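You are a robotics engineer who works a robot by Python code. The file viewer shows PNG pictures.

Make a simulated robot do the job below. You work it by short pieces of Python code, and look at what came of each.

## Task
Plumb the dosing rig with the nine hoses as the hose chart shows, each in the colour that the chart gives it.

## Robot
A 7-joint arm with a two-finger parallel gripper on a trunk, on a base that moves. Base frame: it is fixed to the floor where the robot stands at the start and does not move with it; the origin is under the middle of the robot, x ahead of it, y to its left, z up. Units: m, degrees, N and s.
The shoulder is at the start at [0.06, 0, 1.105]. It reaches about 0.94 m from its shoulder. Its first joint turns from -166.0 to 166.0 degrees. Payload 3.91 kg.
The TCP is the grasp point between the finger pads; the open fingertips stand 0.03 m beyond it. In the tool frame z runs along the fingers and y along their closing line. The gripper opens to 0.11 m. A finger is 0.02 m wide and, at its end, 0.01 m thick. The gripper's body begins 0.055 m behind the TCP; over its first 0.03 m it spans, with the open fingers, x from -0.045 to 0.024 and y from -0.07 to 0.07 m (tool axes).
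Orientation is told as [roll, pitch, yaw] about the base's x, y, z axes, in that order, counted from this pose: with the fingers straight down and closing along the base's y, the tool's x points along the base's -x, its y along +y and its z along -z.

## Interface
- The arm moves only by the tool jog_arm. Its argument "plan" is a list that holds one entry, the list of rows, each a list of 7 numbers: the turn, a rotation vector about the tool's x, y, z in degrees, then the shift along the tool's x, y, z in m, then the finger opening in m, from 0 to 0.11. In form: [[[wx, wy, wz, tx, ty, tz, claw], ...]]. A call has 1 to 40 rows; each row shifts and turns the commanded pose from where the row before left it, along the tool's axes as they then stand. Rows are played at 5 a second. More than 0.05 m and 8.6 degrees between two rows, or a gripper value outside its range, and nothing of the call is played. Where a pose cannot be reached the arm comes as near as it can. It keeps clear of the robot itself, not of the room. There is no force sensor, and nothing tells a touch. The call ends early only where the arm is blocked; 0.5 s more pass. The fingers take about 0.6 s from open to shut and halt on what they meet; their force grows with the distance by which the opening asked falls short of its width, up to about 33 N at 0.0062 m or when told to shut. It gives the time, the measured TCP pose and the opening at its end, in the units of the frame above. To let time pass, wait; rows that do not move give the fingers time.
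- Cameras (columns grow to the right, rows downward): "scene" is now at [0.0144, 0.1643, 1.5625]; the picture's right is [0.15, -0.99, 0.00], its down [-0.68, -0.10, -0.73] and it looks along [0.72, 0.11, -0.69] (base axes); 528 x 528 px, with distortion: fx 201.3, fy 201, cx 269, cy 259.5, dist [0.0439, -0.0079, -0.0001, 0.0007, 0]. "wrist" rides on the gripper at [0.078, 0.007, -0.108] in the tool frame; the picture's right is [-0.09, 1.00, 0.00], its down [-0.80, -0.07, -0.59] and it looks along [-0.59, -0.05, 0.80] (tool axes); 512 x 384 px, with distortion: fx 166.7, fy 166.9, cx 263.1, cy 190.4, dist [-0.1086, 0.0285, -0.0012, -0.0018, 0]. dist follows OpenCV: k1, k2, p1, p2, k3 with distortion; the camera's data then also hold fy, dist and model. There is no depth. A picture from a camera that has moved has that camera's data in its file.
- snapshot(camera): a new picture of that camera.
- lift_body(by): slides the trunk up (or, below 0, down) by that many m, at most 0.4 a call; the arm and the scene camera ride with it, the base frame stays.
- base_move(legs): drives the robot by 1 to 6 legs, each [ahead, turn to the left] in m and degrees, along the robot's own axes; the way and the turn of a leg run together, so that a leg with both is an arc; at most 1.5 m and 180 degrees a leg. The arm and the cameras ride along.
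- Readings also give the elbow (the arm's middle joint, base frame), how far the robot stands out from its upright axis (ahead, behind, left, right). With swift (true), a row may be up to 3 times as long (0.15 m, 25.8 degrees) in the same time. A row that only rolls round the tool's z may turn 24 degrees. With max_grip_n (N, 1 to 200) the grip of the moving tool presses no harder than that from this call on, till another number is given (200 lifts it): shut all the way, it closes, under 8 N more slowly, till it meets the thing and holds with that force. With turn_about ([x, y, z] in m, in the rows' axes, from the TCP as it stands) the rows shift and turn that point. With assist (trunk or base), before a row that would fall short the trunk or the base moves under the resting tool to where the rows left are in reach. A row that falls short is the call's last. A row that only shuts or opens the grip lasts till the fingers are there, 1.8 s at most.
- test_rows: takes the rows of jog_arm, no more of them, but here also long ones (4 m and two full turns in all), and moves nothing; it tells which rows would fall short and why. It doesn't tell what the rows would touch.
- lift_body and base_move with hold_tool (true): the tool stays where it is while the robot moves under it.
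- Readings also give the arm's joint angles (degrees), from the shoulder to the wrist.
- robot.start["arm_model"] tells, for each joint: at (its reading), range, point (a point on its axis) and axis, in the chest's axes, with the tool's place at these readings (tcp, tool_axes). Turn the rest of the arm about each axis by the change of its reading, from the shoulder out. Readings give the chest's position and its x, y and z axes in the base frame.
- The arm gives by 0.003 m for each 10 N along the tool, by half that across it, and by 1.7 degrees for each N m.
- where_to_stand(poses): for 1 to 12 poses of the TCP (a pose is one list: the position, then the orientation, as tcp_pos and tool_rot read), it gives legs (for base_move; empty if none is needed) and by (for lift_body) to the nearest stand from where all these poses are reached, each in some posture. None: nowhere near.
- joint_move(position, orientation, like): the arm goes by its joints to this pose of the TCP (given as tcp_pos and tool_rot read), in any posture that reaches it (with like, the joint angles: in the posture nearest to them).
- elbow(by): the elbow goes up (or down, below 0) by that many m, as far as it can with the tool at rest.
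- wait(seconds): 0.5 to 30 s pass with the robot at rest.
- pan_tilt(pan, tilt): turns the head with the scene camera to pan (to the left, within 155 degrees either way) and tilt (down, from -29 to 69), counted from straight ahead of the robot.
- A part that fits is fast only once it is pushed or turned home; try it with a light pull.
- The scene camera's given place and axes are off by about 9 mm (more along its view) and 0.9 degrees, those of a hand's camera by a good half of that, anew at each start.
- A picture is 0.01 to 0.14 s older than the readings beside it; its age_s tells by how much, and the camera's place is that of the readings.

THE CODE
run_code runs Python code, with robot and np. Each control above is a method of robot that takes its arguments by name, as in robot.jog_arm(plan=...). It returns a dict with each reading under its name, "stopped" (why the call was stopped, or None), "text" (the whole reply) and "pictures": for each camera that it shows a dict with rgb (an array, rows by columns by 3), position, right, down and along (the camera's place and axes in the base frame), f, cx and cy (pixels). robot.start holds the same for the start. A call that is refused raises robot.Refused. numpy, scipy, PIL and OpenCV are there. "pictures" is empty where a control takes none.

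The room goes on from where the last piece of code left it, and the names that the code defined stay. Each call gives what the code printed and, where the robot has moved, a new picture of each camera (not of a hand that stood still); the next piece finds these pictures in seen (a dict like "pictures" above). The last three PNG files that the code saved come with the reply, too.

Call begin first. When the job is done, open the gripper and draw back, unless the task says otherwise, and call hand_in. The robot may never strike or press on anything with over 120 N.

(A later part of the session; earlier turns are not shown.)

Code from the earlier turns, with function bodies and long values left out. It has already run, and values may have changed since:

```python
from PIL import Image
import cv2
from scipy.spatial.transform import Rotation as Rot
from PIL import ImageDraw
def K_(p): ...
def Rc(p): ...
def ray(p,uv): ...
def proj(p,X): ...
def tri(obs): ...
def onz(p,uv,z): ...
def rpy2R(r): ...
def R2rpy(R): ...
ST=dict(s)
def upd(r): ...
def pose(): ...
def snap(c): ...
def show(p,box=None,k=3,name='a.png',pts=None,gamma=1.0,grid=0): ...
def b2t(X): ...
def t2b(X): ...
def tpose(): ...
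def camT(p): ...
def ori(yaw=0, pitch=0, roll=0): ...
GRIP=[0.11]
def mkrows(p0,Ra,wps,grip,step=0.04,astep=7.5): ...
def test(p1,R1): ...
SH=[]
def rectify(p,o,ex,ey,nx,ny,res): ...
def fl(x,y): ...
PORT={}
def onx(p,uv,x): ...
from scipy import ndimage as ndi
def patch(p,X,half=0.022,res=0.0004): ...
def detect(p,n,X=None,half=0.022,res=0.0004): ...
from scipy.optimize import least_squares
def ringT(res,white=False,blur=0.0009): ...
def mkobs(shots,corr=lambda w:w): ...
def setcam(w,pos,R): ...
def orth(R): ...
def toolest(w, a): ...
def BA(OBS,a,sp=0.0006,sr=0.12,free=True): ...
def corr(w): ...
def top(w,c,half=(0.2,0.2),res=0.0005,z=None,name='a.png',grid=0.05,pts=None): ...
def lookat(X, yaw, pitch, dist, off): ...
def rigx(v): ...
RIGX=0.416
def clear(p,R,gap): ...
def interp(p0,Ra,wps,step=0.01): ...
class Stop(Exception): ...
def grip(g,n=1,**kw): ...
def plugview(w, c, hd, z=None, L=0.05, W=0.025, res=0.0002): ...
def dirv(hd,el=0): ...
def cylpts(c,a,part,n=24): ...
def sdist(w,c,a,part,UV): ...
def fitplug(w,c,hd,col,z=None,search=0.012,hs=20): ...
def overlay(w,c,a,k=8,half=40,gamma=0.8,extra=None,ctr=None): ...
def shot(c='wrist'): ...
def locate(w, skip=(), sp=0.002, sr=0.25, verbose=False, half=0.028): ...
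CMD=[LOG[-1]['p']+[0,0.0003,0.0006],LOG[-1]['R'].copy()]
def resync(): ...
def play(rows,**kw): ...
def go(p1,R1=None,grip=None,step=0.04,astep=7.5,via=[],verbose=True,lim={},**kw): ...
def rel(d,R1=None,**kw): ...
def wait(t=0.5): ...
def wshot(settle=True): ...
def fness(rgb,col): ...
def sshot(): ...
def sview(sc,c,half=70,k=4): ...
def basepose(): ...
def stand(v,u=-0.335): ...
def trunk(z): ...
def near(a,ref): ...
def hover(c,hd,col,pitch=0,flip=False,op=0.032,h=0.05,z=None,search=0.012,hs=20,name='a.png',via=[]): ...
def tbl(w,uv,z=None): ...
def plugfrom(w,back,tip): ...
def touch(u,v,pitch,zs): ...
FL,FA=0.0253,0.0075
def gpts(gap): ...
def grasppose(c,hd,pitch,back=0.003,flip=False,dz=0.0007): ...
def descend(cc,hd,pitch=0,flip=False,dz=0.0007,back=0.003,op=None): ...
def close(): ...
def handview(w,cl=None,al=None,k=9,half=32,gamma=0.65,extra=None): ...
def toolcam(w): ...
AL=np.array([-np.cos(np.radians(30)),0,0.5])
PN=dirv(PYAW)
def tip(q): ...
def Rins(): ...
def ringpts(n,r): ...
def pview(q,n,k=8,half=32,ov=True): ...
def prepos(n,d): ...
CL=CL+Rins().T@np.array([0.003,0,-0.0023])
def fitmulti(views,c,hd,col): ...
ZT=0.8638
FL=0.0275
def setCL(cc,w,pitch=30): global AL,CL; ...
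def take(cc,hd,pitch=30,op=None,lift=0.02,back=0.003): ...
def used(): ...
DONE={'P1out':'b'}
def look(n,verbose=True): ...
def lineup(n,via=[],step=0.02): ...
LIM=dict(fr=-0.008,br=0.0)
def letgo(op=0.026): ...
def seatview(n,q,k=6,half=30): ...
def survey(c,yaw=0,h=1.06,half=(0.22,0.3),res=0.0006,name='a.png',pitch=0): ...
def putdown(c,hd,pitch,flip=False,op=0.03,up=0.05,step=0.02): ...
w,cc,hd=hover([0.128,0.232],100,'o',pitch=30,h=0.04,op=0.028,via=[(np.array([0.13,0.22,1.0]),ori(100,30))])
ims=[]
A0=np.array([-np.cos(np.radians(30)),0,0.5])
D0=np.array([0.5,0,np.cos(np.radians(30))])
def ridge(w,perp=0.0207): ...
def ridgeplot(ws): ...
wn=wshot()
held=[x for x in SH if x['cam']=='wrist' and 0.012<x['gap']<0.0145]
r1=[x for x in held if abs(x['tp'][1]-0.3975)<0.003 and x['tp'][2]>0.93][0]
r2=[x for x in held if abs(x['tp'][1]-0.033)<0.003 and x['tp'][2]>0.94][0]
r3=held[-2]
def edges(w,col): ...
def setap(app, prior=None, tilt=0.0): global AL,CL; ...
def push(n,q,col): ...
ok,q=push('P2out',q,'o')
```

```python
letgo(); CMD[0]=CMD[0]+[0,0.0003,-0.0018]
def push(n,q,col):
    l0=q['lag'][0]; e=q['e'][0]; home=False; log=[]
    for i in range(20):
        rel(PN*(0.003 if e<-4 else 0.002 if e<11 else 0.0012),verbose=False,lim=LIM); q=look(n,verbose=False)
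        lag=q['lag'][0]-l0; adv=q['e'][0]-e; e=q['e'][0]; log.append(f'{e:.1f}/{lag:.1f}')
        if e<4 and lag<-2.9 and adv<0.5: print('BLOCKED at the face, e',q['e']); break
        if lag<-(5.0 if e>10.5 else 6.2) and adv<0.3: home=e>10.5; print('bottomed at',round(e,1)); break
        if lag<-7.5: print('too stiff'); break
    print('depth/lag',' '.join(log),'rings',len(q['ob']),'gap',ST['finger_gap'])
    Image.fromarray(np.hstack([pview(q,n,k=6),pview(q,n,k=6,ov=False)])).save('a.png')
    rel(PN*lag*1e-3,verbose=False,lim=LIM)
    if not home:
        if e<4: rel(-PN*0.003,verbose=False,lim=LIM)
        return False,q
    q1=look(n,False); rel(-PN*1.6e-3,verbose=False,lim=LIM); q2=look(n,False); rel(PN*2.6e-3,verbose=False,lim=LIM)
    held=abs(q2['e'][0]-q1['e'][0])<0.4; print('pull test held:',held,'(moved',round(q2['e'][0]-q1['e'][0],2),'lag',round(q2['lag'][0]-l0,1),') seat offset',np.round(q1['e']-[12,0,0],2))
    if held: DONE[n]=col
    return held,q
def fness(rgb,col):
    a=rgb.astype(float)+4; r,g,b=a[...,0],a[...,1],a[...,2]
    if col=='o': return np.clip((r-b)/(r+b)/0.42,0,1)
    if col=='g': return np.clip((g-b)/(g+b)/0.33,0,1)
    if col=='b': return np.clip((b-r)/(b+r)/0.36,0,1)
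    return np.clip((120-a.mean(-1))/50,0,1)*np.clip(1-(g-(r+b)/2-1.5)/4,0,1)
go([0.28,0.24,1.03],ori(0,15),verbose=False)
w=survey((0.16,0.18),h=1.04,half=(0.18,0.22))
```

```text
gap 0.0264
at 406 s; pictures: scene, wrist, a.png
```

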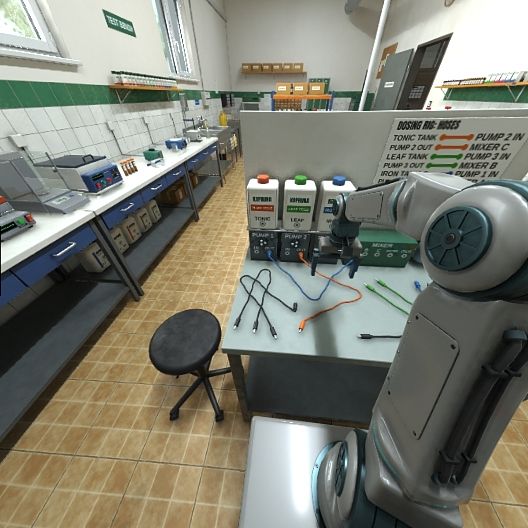

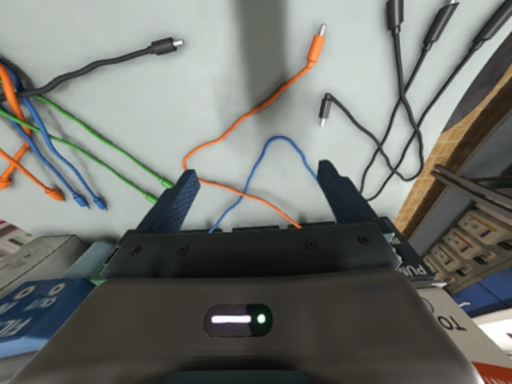

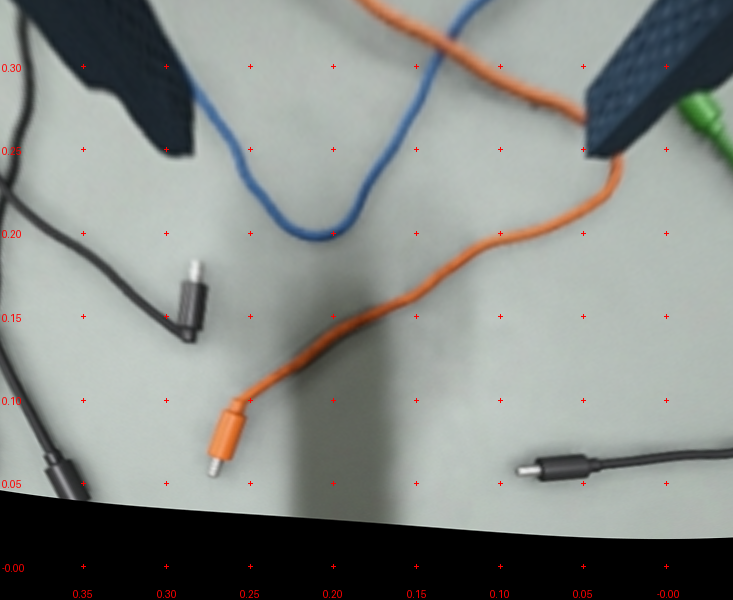

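```python
def take(cc,hd,col,pitch=30,op=None,lift=0.02,back=0.003):
    global PRIOR
    w0=descend(cc,hd,pitch,dz=-0.0012,op=op,back=back); print('touch lag',round((w0['p'][2]-CMD[0][2])*1e3,1)); close()
    PRIOR=((cc-w0['p'])@w0['R'])@A0*1e3
    rel([0,0,lift],verbose=False,step=0.015); w2=wshot(); r,f=edges(w2,col); print('ring,front',r,f,'prior',round(PRIOR,1)); setap(r+16.6,PRIOR)
    Image.fromarray(np.hstack([handview(w0,CL,AL,k=5),handview(w2,CL,AL,k=5),handview(w2,k=5)])).save('b.png'); return w2
def lineup(n,col,via=[],step=0.02):
    p_,R_=prepos(n,0.025); go(p_,R_,via=via,step=step,astep=5); q=look(n)
    if len(q['ob'])>=2: CMD[0]=CMD[0]+q['lag']*1e-3
    r,f=edges(q,col); print('ring,front',r,f); setap(r+16.6,PRIOR); q['e']=(tip(q)-PORT[n])*1e3
    rel(np.array([-0.005,0,0])-q['e']*1e-3,verbose=False,step=0.01); q=look(n)
    for i in range(2):
        if max(abs(q['e'][1:]))<0.6: break
        rel(np.array([0,-q['e'][1],-q['e'][2]])*0.7e-3,verbose=False); q=look(n)
    Image.fromarray(np.hstack([pview(q,n,k=6),pview(q,n,k=6,ov=False)])).save('c.png'); return q
w,cc,hd=hover([0.08,0.264],163,'o',pitch=30,h=0.04,op=0.028,via=[(np.array([0.11,0.24,1.02]),ori(80,10)),(np.array([0.10,0.26,0.99]),ori(163,30))])
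take(cc,hd,'o')
ims=[]
for P,R_ in (([0.12,0.15,1.1],ori(100,30)),([0.2,-0.05,1.16],ori(20,30)),([0.32,-0.067,1.03],ori(0,30))):
    go(P,R_,step=0.02,astep=4); wait(); sc=sshot(); ims.append(sview(sc,[0.2,0.1,0.95],70,3))
Image.fromarray(np.hstack(ims)).save('c.png')
```

```text
at [0.0951 0.2592 0.9329] err [ 0.5 -0.3  0.8] [0.1 0.2 0.1] gap 0.0283 q [  29   33   47  109   -7   73 -142]
plug [0.0791 0.2637 0.8708] 156.5 q 0.81
Traceback (most recent call last):
  File "code53", line 18, in <module>
    take(cc,hd,'o')
    ~~~~^^^^^^^^^^^
  File "code53", line 4, in take
    w0=descend(cc,hd,pitch,dz=-0.0012,op=op,back=back); print('touch lag',round((w0['p'][2]-CMD[0][2])*1e3,1)); close()
  File "code33", line 18, in descend
    go(p_,R_,step=0.012,via=[(p_+[0,0,0.025],R_)],lim=dict(ft=-0.001),grip=op); return wshot()
    ~~^^^^^^^^^^^^^^^^^^^^^^^^^^^^^^^^^^^^^^^^^^^^^^^^^^^^^^^^^^^^^^^^^^^^^^^^
  File "code18", line 25, in go
    if c[k]<min(L[k],c0[k]-0.0005): raise Stop(f'clearance {k} {c[k]:.4f} at {p}')
                                    ^^^^^^^^^^^^^^^^^^^^^^^^^^^^^^^^^^^^^^^^^^^^^^
Stop: clearance ft -0.0012 at [0.0921 0.258  0.8902]
at 412 s; pictures: scene, wrist, a.png
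```

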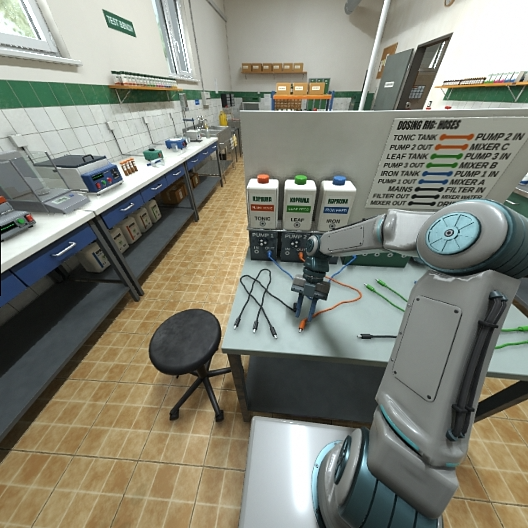

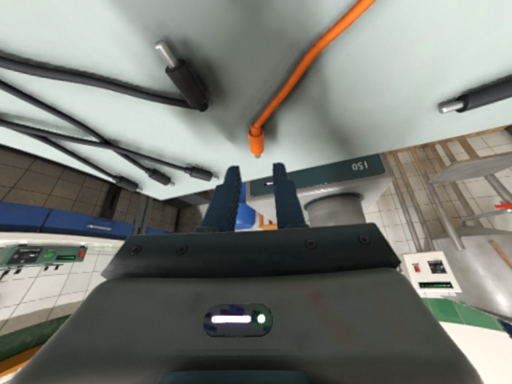

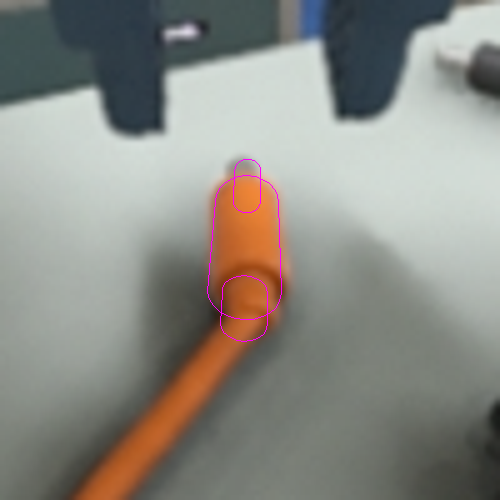

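```python
def descend(cc,hd,pitch=0,flip=False,dz=0.0007,back=0.003,op=None):
    p_,R_=grasppose(cc,hd,pitch,flip=flip,dz=dz,back=back)
    go(p_,R_,step=0.012,via=[(p_+[0,0,0.025],R_)],lim=dict(ft=-0.002),grip=op); return wshot()
_fit0=fitplug
def fitplug(w,c,hd,col,z=None,search=0.012,hs=20):
    c,hd,qq=_fit0(w,c,hd,col,z=z,search=search,hs=hs); F=fness(w['rgb'],col); x=np.array([c[0]*1e3,c[1]*1e3,hd,0.2])
    uv=proj(w,c); U,V_=np.meshgrid(np.arange(max(0,int(uv[0])-45),min(512,int(uv[0])+45)),np.arange(max(0,int(uv[1])-45),min(384,int(uv[1])+45))); UV=np.c_[U.ravel(),V_.ravel()].astype(float); Fv=F[V_.ravel(),U.ravel()]
    cf=lambda y:np.array([y[0]*1e-3,y[1]*1e-3,c[2]])
    for it in range(2):
        d=sdist(w,cf(x),dirv(x[2]),'barrel',UV); rear=proj(w,cf(x)-0.014*dirv(x[2])); fr=proj(w,cf(x)+0.014*dirv(x[2])); ax=(fr-rear)/np.linalg.norm(fr-rear)
        sel=(abs(d)<2.5)&((UV-rear)@ax>0); x00=x.copy()
        S=least_squares(lambda y:np.r_[1/(1+np.exp(np.clip((sdist(w,cf(y),dirv(y[2]),'barrel',UV[sel])-y[3])/0.45,-30,30)))-Fv[sel],(y[:2]-x00[:2])*0.15,y[3]*0.5],x,loss='soft_l1',f_scale=0.2,jac='3-point'); x=S.x
    return cf(x),x[2],qq
cc,hd,_=fitplug(w,cc,160,'o'); print(cc,hd); overlay(w,cc,dirv(hd),k=5,half=35).save('a.png')
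take(cc,hd,'o')
ims=[]
for P,R_ in (([0.12,0.15,1.1],ori(100,30)),([0.2,-0.05,1.16],ori(20,30)),([0.32,-0.067,1.03],ori(0,30))):
    go(P,R_,step=0.02,astep=4); wait(); sc=sshot(); ims.append(sview(sc,[0.2,0.1,0.95],70,3))
Image.fromarray(np.hstack(ims)).save('c.png')
```

```text
[0.0794 0.2638 0.8708] 159.0772701565443
at [0.0926 0.259  0.8909] err [-0.   0.2  0.7] [0.  0.  0.2] gap 0.0283 q [  28   36   44  112   -8   66 -139]
touch lag 0.8
gap 0.0136
ring,front -0.24999999999998634 29.75000000000004 prior 13.9
along 15.3 perp 20.2
at [0.1214 0.1485 1.1008] err [ 1.4 -1.5  0.8] [-0.   0.2  0.2] gap 0.0136 q [  51   11   38  103   21   82 -118]
at [ 0.2025 -0.0521  1.1586] err [ 2.5 -2.1 -1.4] [0.  0.  0.1] gap 0.0136 q [ 52  12  22  90  22  62 -60]
at [ 0.3217 -0.0668  1.0293] err [ 1.7  0.2 -0.7] [ 0.3 -0.1  0.6] gap 0.0136 q [ 36  30  15  85   9  39 -31]
at 427 s; pictures: scene, wrist, a.png, b.png, c.png
```

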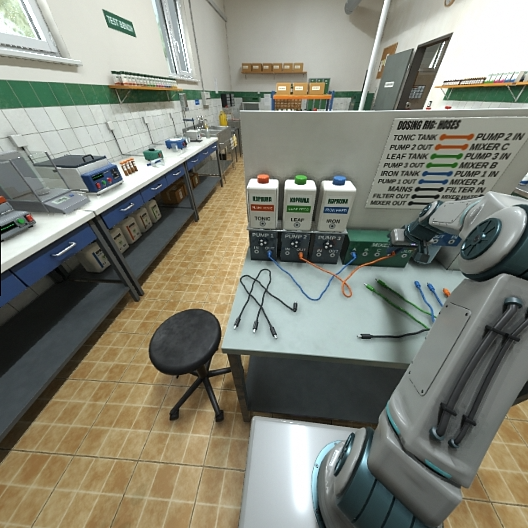

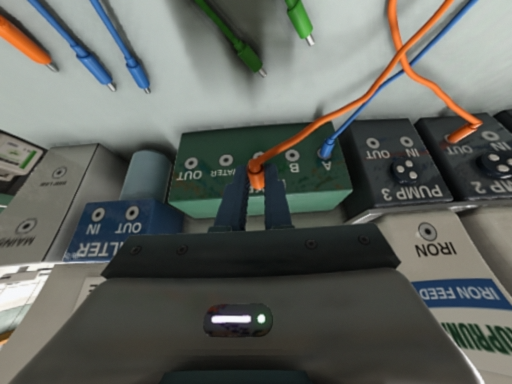

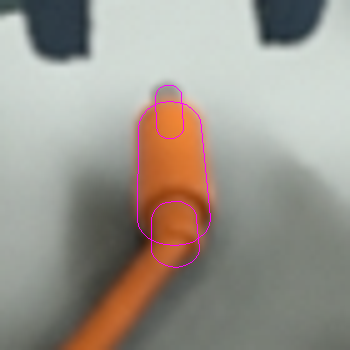

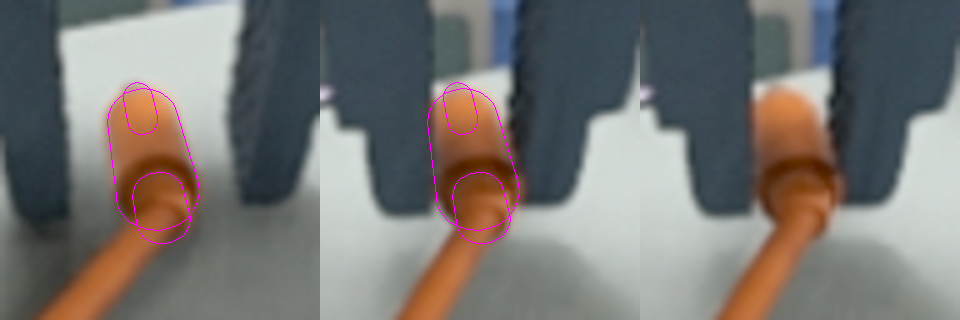

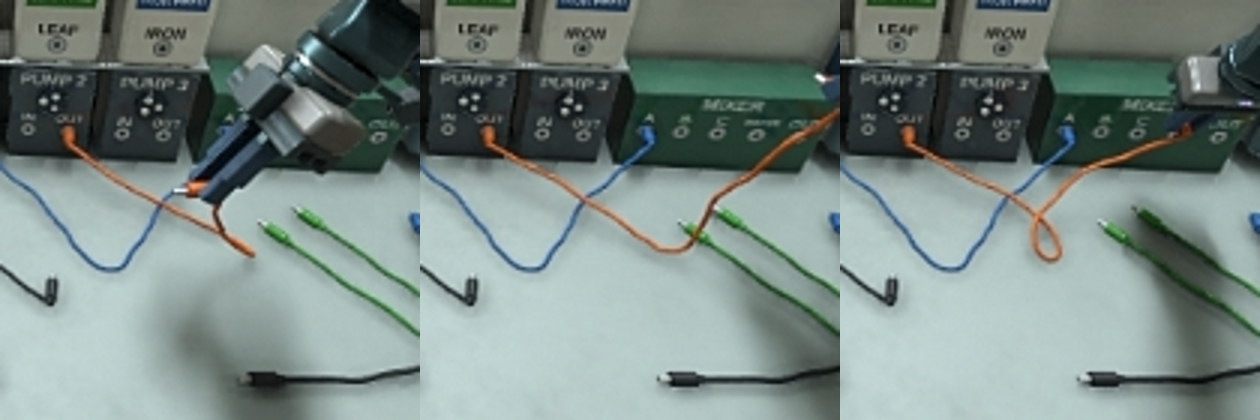

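```python
q=lineup('C','o')
ok,q=push('C',q,'o'); print(edges(q,'o'))
if ok: letgo()
```

```text
at [ 0.3526 -0.0655  0.9522] err [ 1.3  1.4 -1.7] [0.3 0.  0.6] gap 0.0136 q [ 34  38  14  84   8  32 -31]
tip-port [-23.3   0.4  -0.4] lag [ 1.7  0.2 -0.4] rot [ 0.3 -0.   0.3] read [ 1.2  1.4 -1.6] rings 4 gap 0.0136
ring,front -0.999999999999987 30.500000000000043
along 14.9 perp 20.4
tip-port [-5.1 -0.3 -0.1] lag [-0.1 -0.3 -0. ] rot [0.2 0.  0.3] read [0.9 0.2 0.7] rings 5 gap 0.0136
bottomed at 12.4
depth/lag -2.1/0.0 -0.6/-0.4 1.2/-0.6 2.6/-1.2 4.7/-1.1 6.1/-1.6 6.9/-2.9 7.7/-4.0 8.5/-5.1 12.0/-3.6 12.4/-4.5 12.4/-5.7 rings 5 gap 0.0135
pull test held: True (moved -0.02 lag 1.3 ) seat offset [ 0.37 -0.08 -0.04]
(np.float64(-1.4999999999999876), np.float64(31.000000000000043))
gap 0.0257
at 447 s; pictures: scene, wrist, c.png, a.png
```

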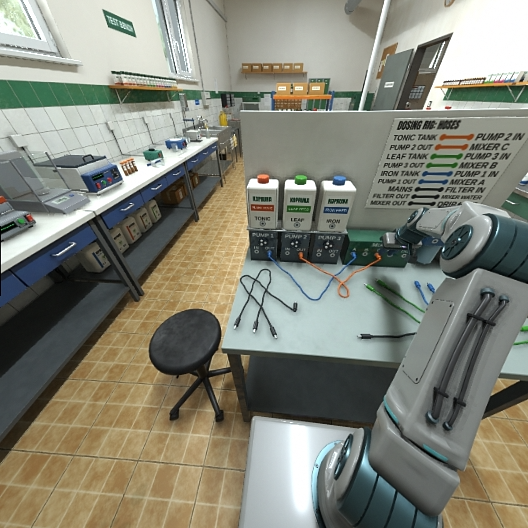

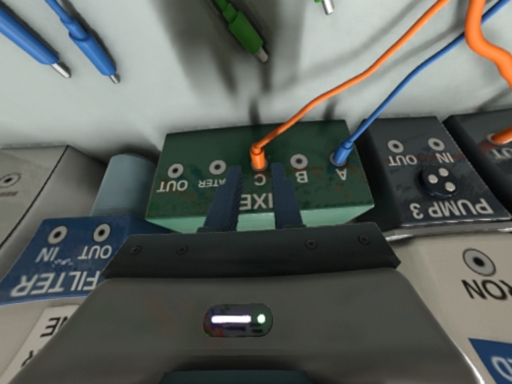

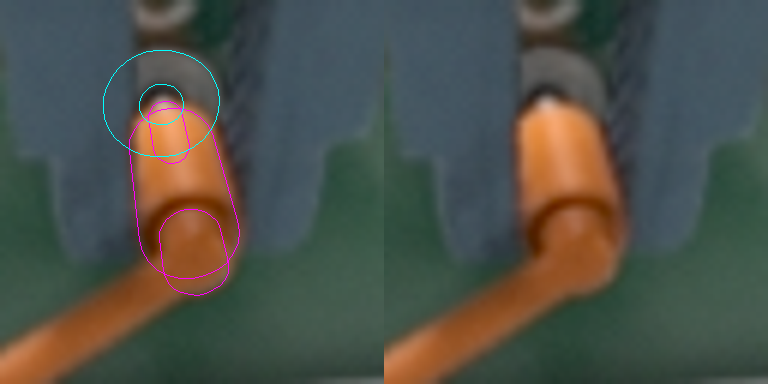

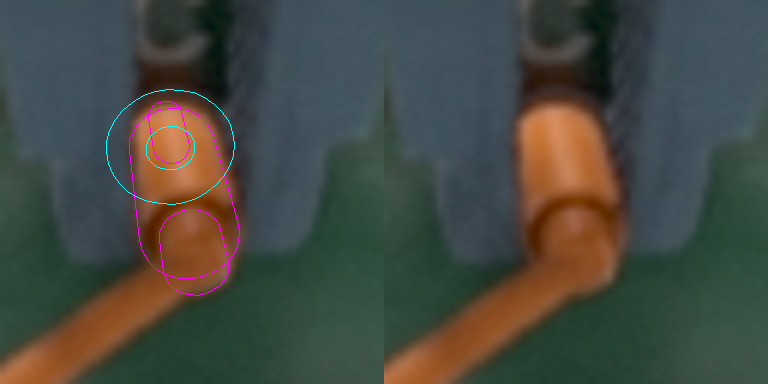

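```python
go([0.05,0.15,1.2],ori(0,10),via=[(np.array([0.25,-0.03,1.1]),ori(0,20))],verbose=False)
stand(-0.12,u=-0.36)
go([0.30,-0.15,1.0],ori(0,30),grip=0.11,via=[(np.array([0.15,-0.15,1.1]),ori(0,20))]); w=wshot(); q=locate(w,skip=used(),verbose=True)
def adopt(q):
    print('cmd corrected by',np.round((q['p']-CMD[0])*1e3,1),np.round(Rot.from_matrix(q['R']@CMD[1].T).as_rotvec(degrees=True),2)); CMD[0]=q['p'].copy(); CMD[1]=q['R'].copy()
adopt(q)
upd(robot.pan_tilt(pan=-18,tilt=48))
H=np.array([0.08,-0.2,0.9]); HV=[]
for dv in (0.06,-0.06):
    go([0.09,-0.2+dv,0.99],ori(0,0),verbose=False); HV.append(wshot())
Image.fromarray(np.hstack([np.array(top(x,H,(0.07,0.07),0.0002,z=0.905,name=None,grid=0.02)) for x in HV])).save('a.png')
```

```text
base [-0.352 -0.113  1.06 ] tcp [ 0.0279 -0.1295  1.2006]
at [ 0.3024 -0.1605  0.9979] err [  2.4 -10.5  -2.1] [-0.1  0.2 -0.3] gap 0.1099 q [ 20  22  17 102  -9  26   2]
located on ['B', 'Drip', 'Mout', 'P3in', 'P3out', 'W'] dx [-1.03  0.55  0.18  0.    0.14  0.04] rms 0.068
cmd corrected by [  3.4 -10.   -2.4] [ 0.02  0.31 -0.26]
at 471 s; pictures: scene, wrist, a.png
```

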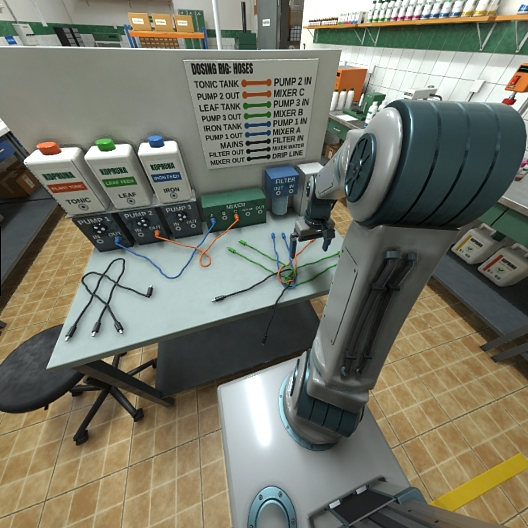

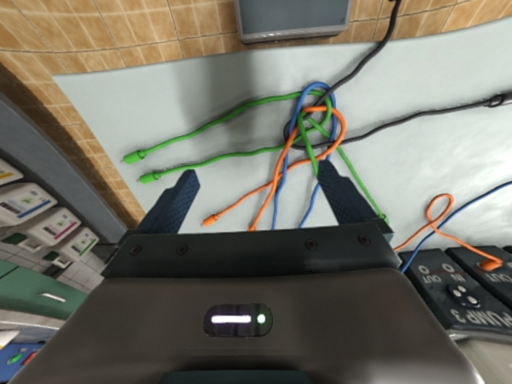

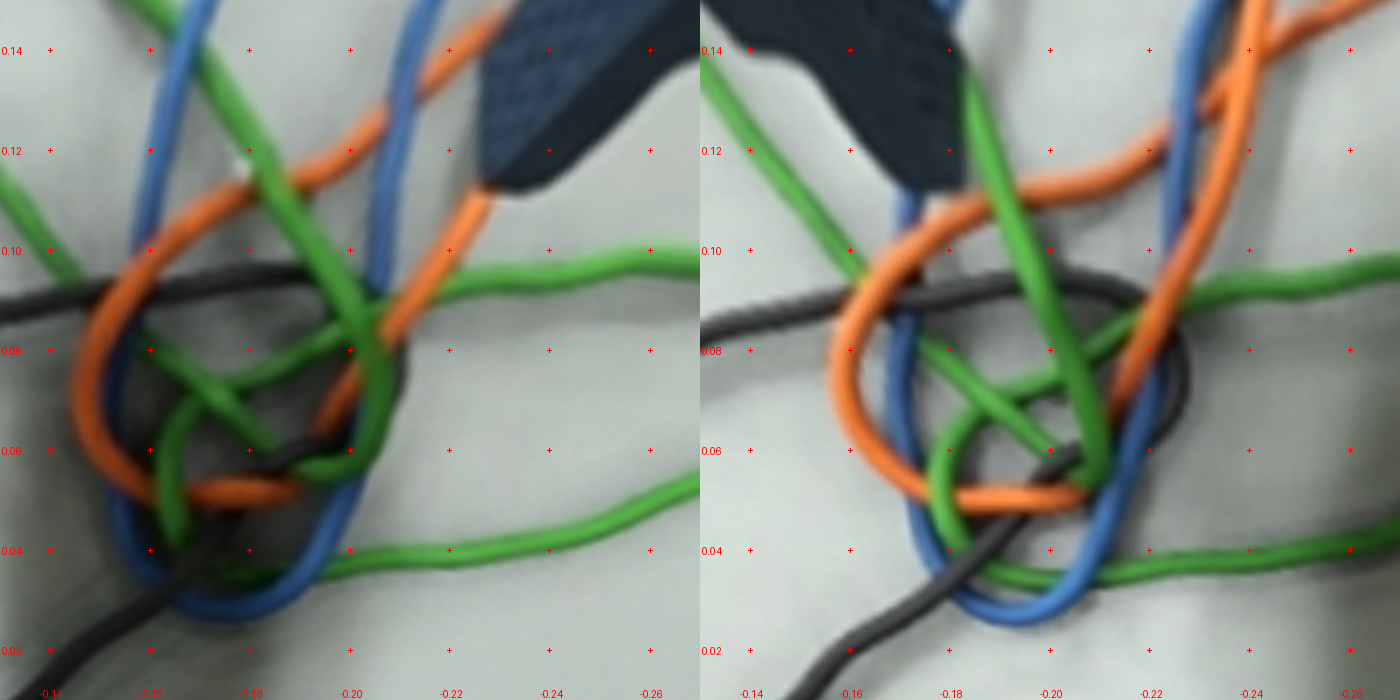

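```python
def pinch(c,hd,below=0.007,op=0.022,pitch=0):
    R_=ori(hd,pitch); t=np.radians(abs(pitch)); c=np.array(c,float)
    zt=max(c[2]-below,ZT+0.0005)+FL*np.cos(t)+FA*np.sin(t); p_=c-(zt-c[2])/np.cos(t)*R_[:,2]
    go(p_+[0,0,0.04],R_,grip=op,verbose=False); go(p_,step=0.01,lim=dict(ft=-0.002)); w=wshot(); close(); return w
w=pinch([0.078,-0.2035,0.905],18,below=0.008)
ims=[handview(w,k=3,half=70,gamma=0.8)]
def sv(c=(0.17,-0.18,0.92),half=70,k=4): 
    wait(); return sview(sshot(),c,half,k)
S_=[sv()]
for d in ([-0.02,-0.012,0.025],[-0.02,-0.012,0.035]):
    rel(d,step=0.008); w=wshot(); ims.append(handview(w,k=3,half=70,gamma=0.8)); S_.append(sv())
Image.fromarray(np.hstack(ims)).save('a.png'); Image.fromarray(np.hstack(S_)).save('b.png')
```

```text
at [ 0.0755 -0.2011  0.9251] err [-2.5  2.4  0.6] [ 0.3 -0.1  0.2] gap 0.0224 q [ 32  11  19 127  -5  41 -27]
gap 0.0053
at [ 0.0571 -0.2129  0.9481] err [-0.9  2.6 -1.4] [ 0.3 -0.1  0.2] gap 0.0053 q [ 35   6  18 128  -2  45 -32]
at [ 0.0364 -0.2256  0.9837] err [-1.6  1.9 -0.8] [ 0.3 -0.1  0.2] gap 0.0053 q [ 37   1  16 128   0  51 -38]
at 481 s; pictures: scene, wrist, a.png, b.png
```

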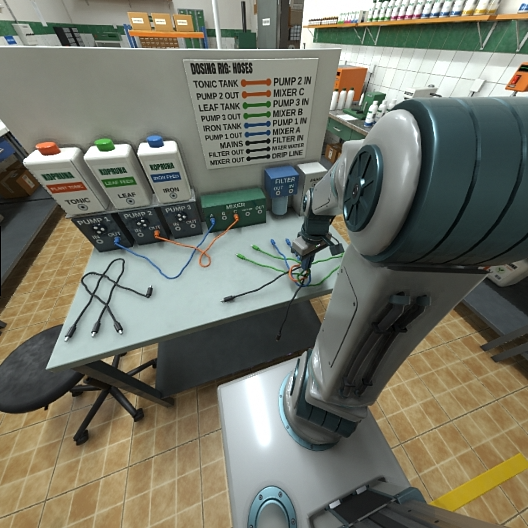

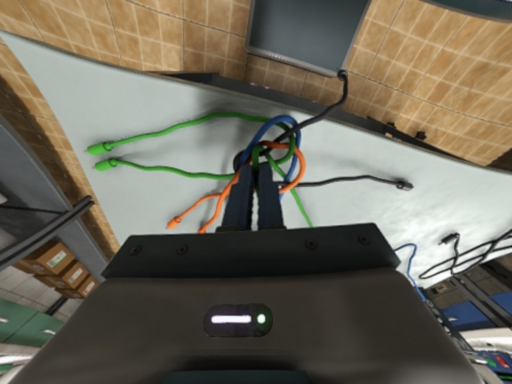

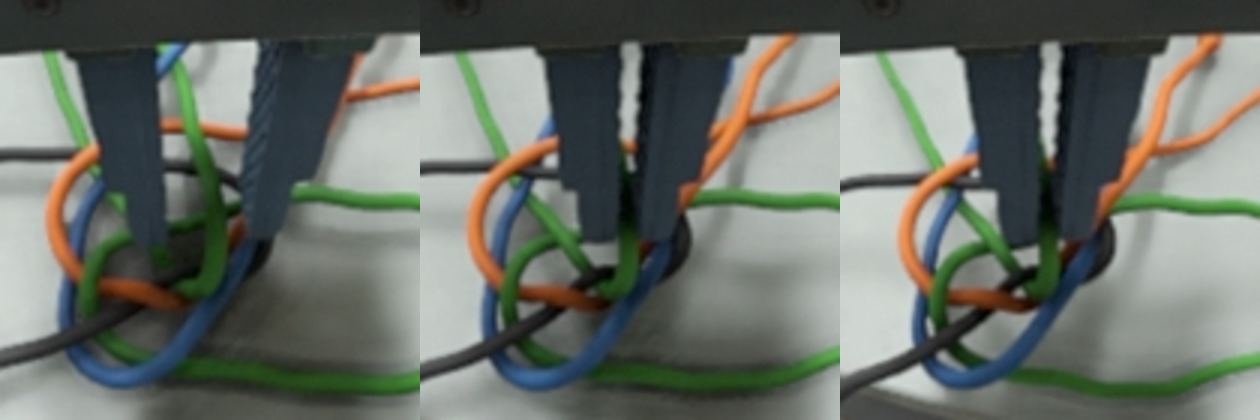

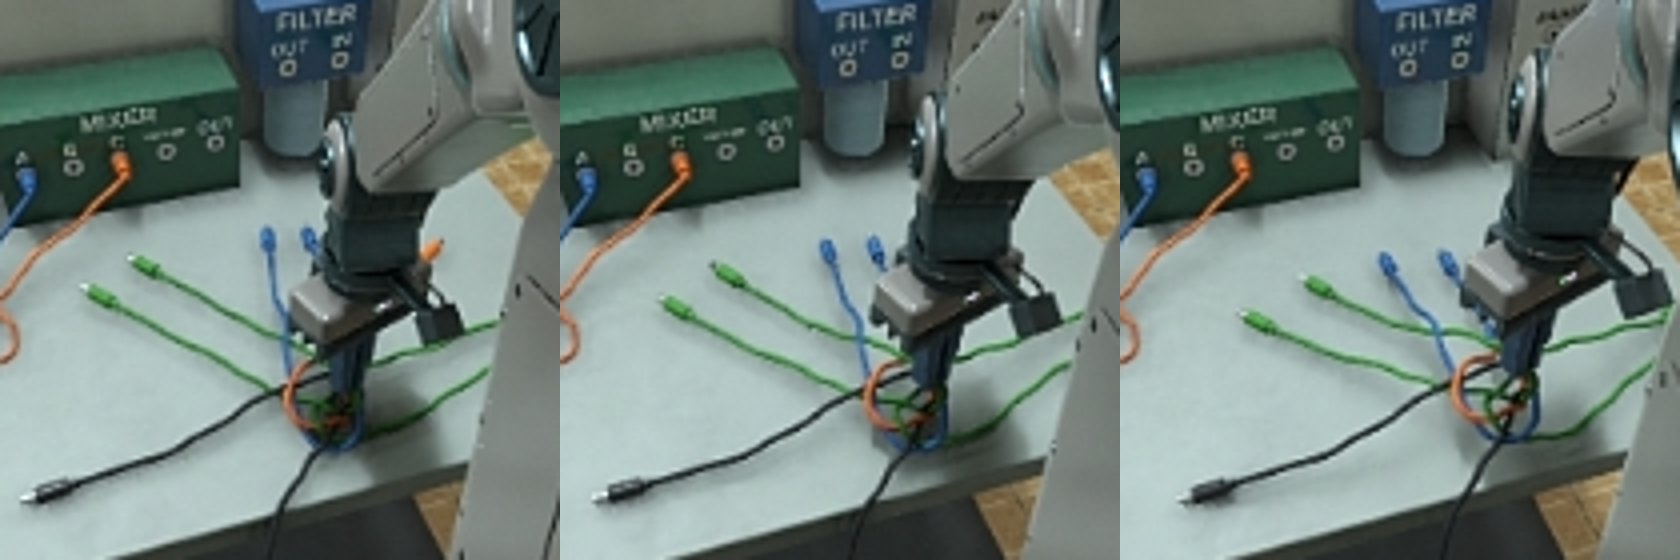

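```python
go([0.11,-0.21,1.0],ori(18,0),step=0.012)
trunk(1.15); upd(robot.pan_tilt(pan=-15,tilt=50))
ims=[];S_=[]
for P,R_ in (([0.13,-0.21,1.06],ori(18,-20)),([0.15,-0.2,1.12],ori(18,-42))):
    go(P,R_,step=0.01,astep=3); w=wshot(); ims.append(handview(w,k=2.5,half=110,gamma=0.8)); S_.append(sv((0.17,-0.18,0.95),75,4))
Image.fromarray(np.hstack(ims)).save('a.png'); Image.fromarray(np.hstack(S_)).save('b.png')
```

```text
at [ 0.1105 -0.2073  0.9999] err [ 0.5  2.7 -0.1] [ 0.3 -0.   0.2] gap 0.0053 q [ 32   9  19 116  -3  56 -29]
chest z 1.1487 tcp [ 0.1102 -0.209   0.9997]
at [ 0.1283 -0.209   1.0602] err [-1.7  1.   0.2] [0.1 0.1 0.1] gap 0.0053 q [ 20  27  13 107 -15  66 -16]
at [ 0.1503 -0.1978  1.1207] err [0.3 2.2 0.7] [0.2 0.2 0.1] gap 0.0053 q [ 13  35  11  88 -19  98 -14]
at 495 s; pictures: scene, wrist, a.png, b.png
```

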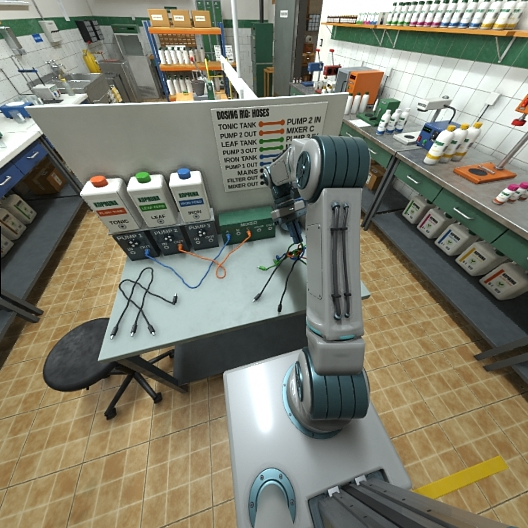

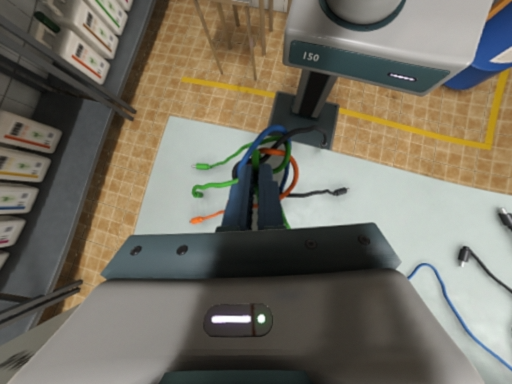

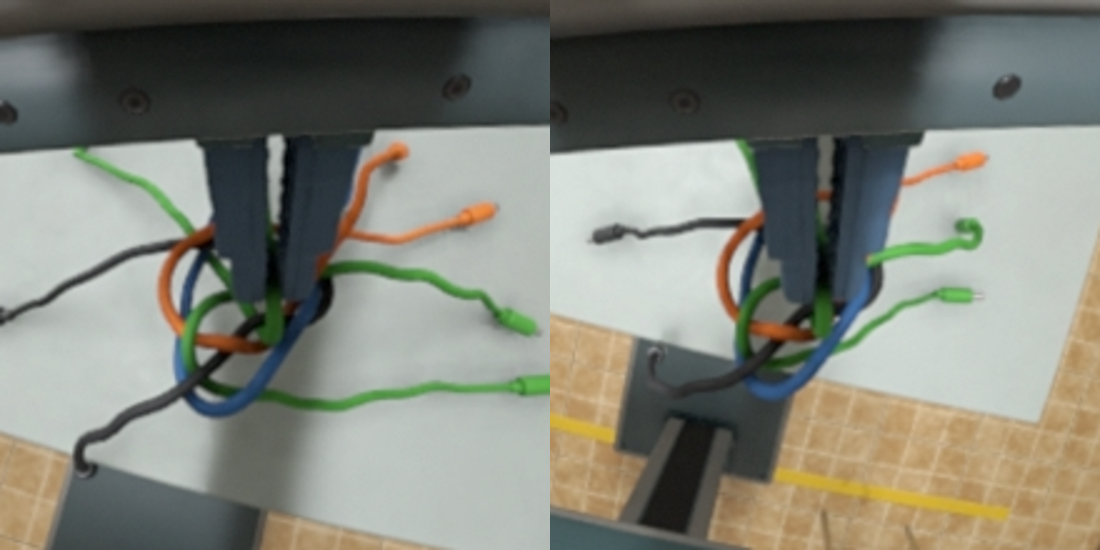

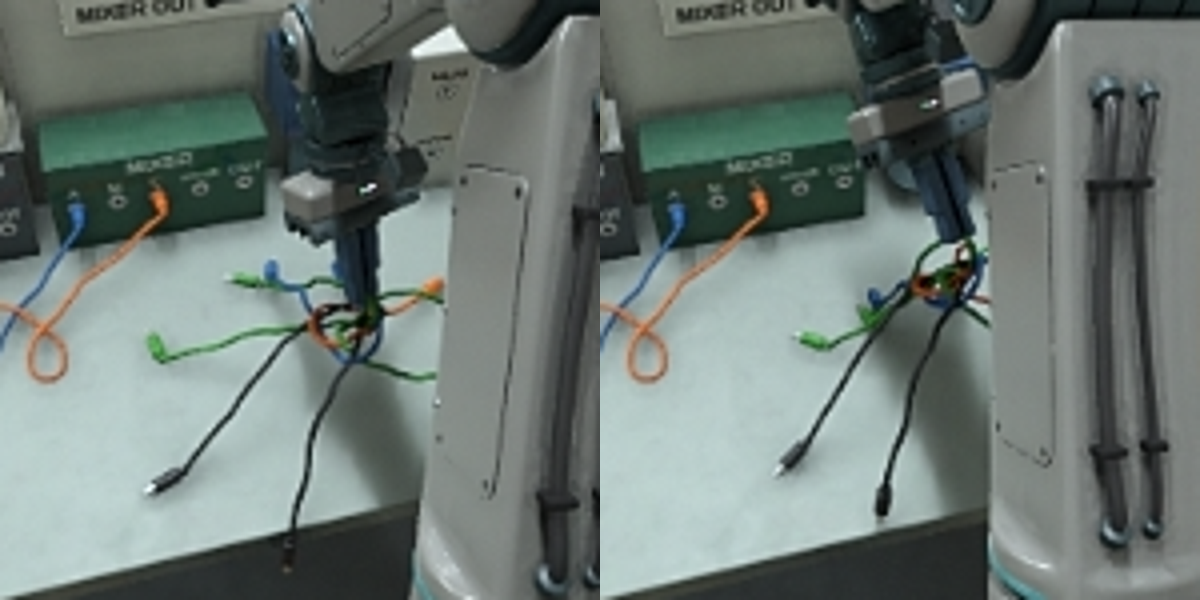

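```python
def clear(p,R,gap):
    P,nf=gpts(gap); X=p+P@R.T
    dt=np.where((X[:,0]>-0.02)&(abs(X[:,1])<0.53),X[:,2]-ZT,1)
    dr=np.where(X[:,2]<np.where(X[:,1]>0.04,1.33,1.11),RIGX-X[:,0],0.50-X[:,0])
    return dict(ft=dt[:nf].min(),bt=dt[nf:].min(),fr=dr[:nf].min(),br=dr[nf:].min())
def jiggle(d,n=4,swift=False):
    dl=CMD[1].T@np.array(d,float); rows=[]
    for i in range(n): rows+=[[0,0,0,*map(float,dl),GRIP[0]],[0,0,0,*map(float,-dl),GRIP[0]]]
    return play(rows,swift=True) if swift else play(rows)
ims=[];S_=[]
go([0.19,-0.23,1.15],ori(18,-48),step=0.01,astep=3); w=wshot(); ims.append(handview(w,k=2.5,half=110,gamma=0.8)); S_.append(sv((0.17,-0.18,0.98),75,4))
jiggle([0,0,0.045],5); w=wshot(); ims.append(handview(w,k=2.5,half=110,gamma=0.8)); S_.append(sv((0.17,-0.18,0.98),75,4))
Image.fromarray(np.hstack(ims)).save('a.png'); Image.fromarray(np.hstack(S_)).save('b.png')
```

```text
at [ 0.1884 -0.2278  1.1505] err [-1.6  2.2  0.5] [ 0.  -0.1 -0.1] gap 0.0053 q [ 13  43   9  72 -23 111 -19]
at 505 s; pictures: scene, wrist, a.png, b.png
```

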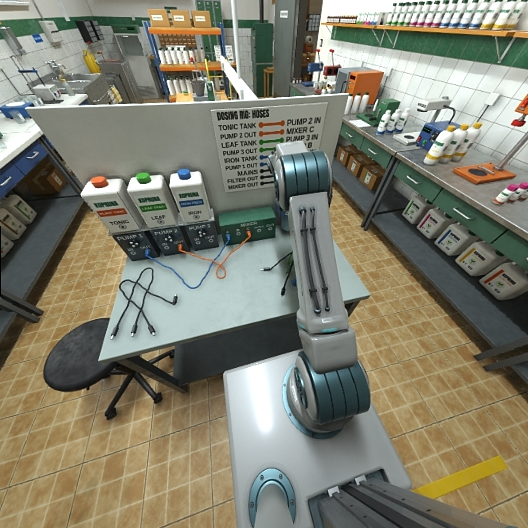

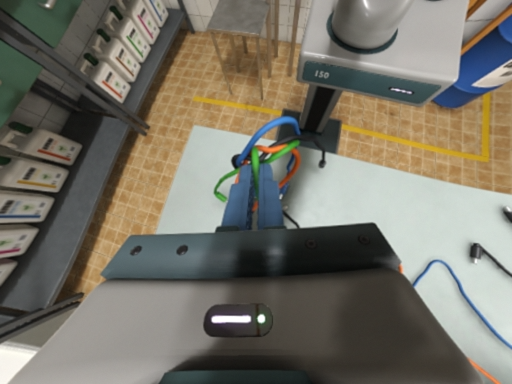

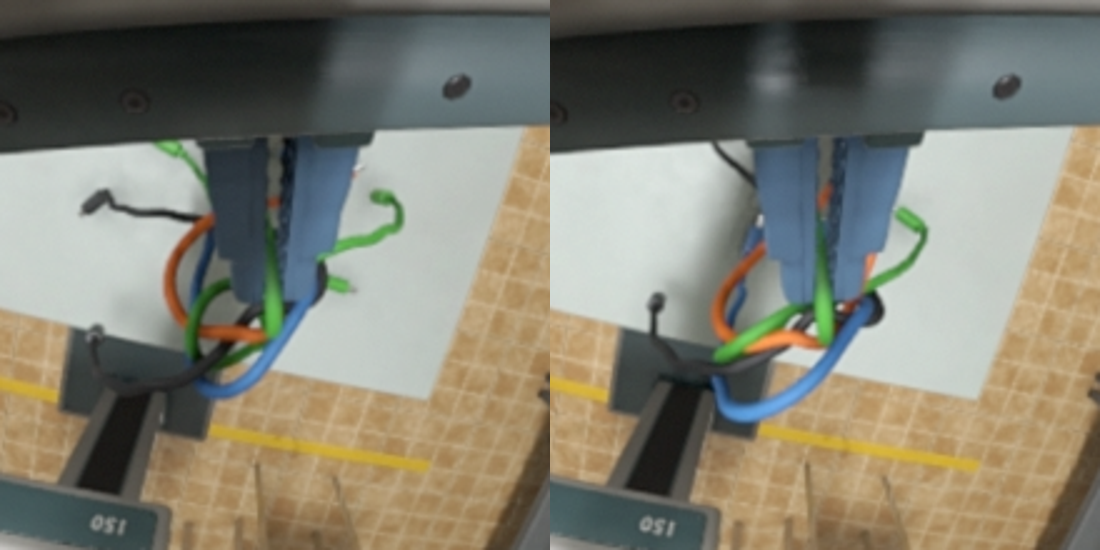

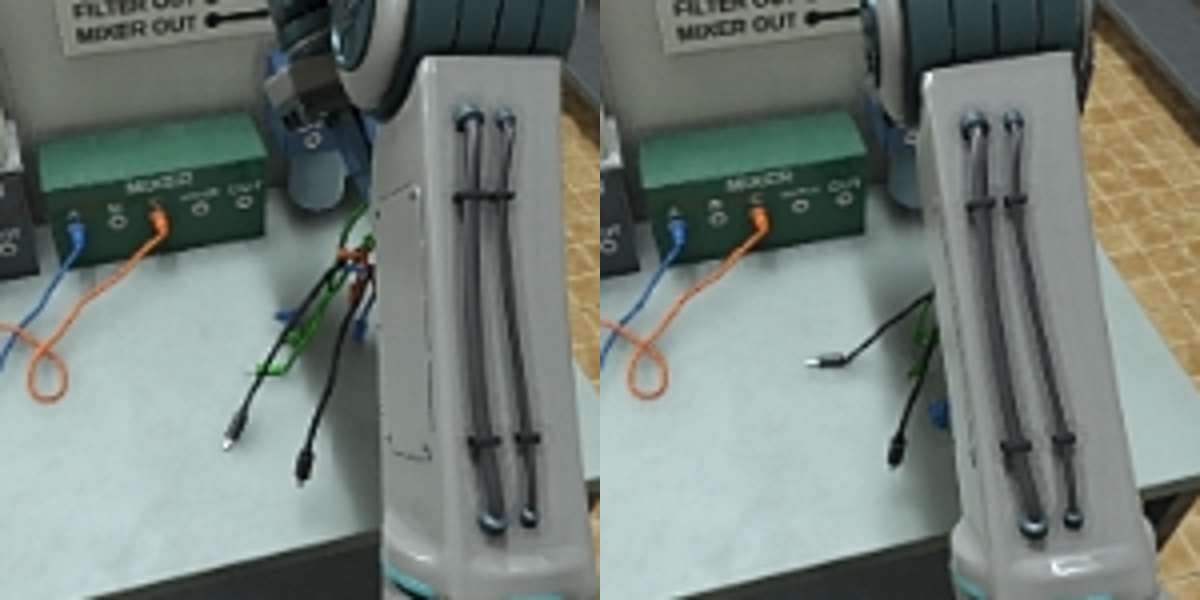

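```python
go([0.15,-0.10,1.21],ori(18,-40),step=0.012,astep=3)
upd(robot.pan_tilt(pan=-12,tilt=40)); wait(1.5); sc=sshot()
Image.fromarray(sview(sc,[0.15,-0.1,1.05],70,7)).save('a.png')
w=wshot(); Image.fromarray(handview(w,k=5,half=70,gamma=0.8)).save('b.png')
```

```text
at [ 0.1487 -0.0984  1.2108] err [-1.3  1.6  0.8] [0.2 0.1 0.1] gap 0.0053 q [ -7  29  -4  82  -7 107 -14]
at 513 s; pictures: scene, wrist, a.png, b.png
```

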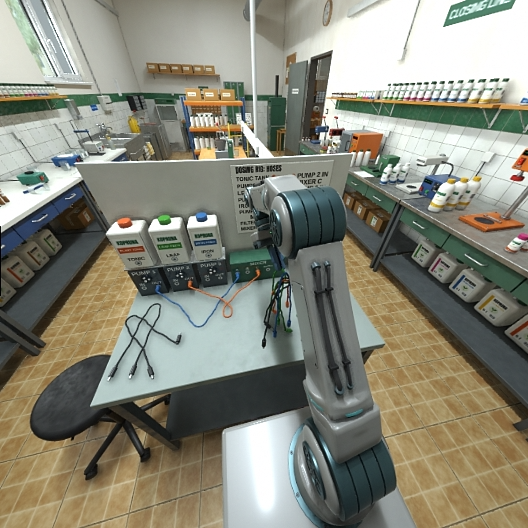

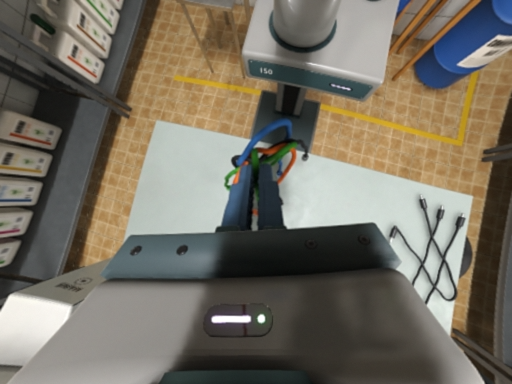

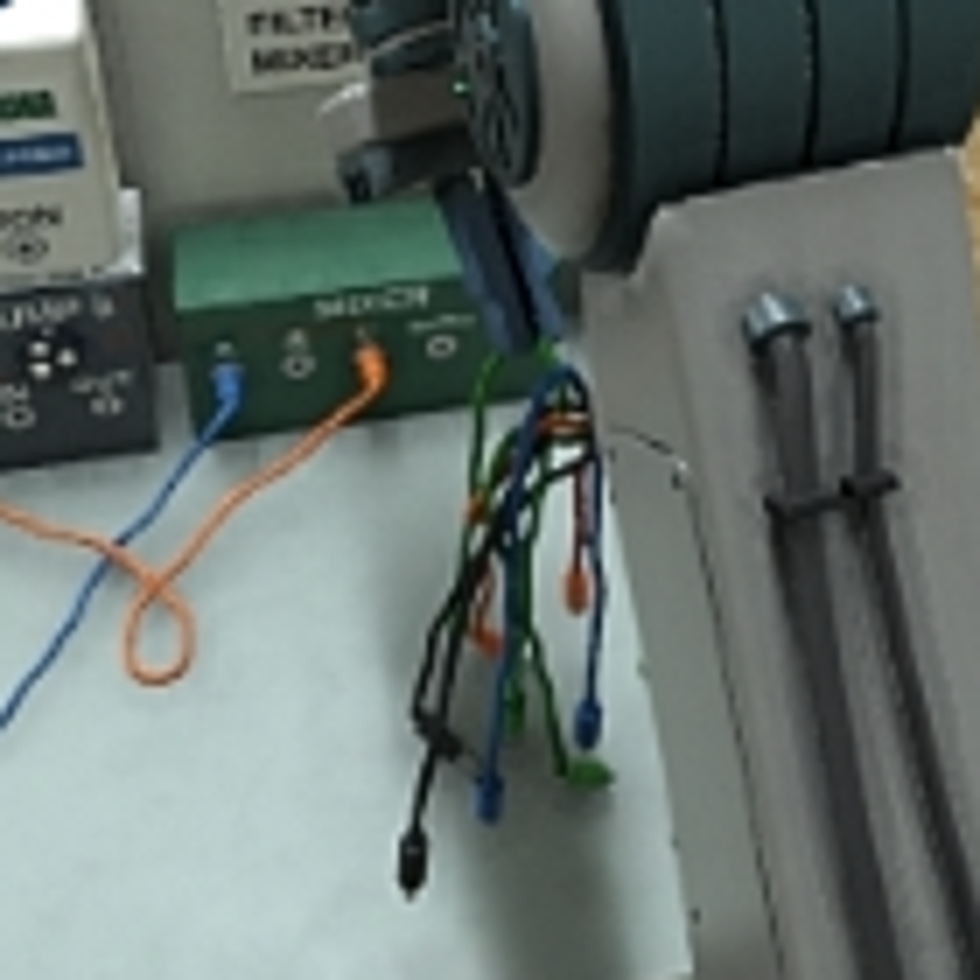

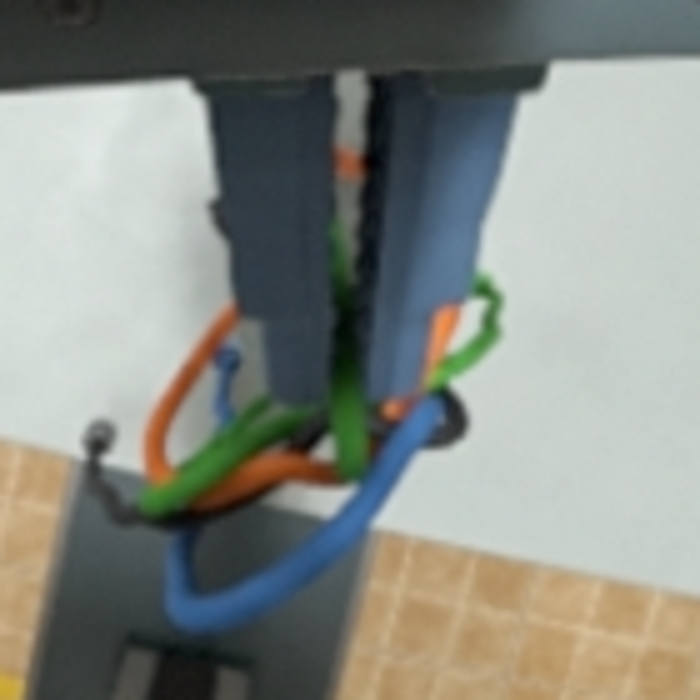

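```python
go([0.16,-0.2,1.2],ori(-90,-75),via=[(np.array([0.15,-0.15,1.22]),ori(-40,-45))],step=0.012,astep=4)
def bundle(c=None,k=5,half=65):
    wait(1.0); sc=sshot(); c=CMD[0]+[0,0.02,-0.17] if c is None else c; return sview(sc,c,half,k)
S_=[bundle()]; w=wshot(); ims=[handview(w,k=3,half=80,gamma=0.8)]
jiggle([0,0,0.09],5,swift=True); S_.append(bundle()); w=wshot(); ims.append(handview(w,k=3,half=80,gamma=0.8))
Image.fromarray(np.hstack(ims)).save('a.png'); Image.fromarray(np.hstack(S_)).save('b.png'); print(ST['finger_gap'])
```

```text
at [ 0.1572 -0.1983  1.199 ] err [-2.8  1.7 -1. ] [ 0.1 -0.1  0.4] gap 0.0054 q [ 26  32 -10  98  60 107  38]
0.0054
at 526 s; pictures: scene, wrist, a.png, b.png
```

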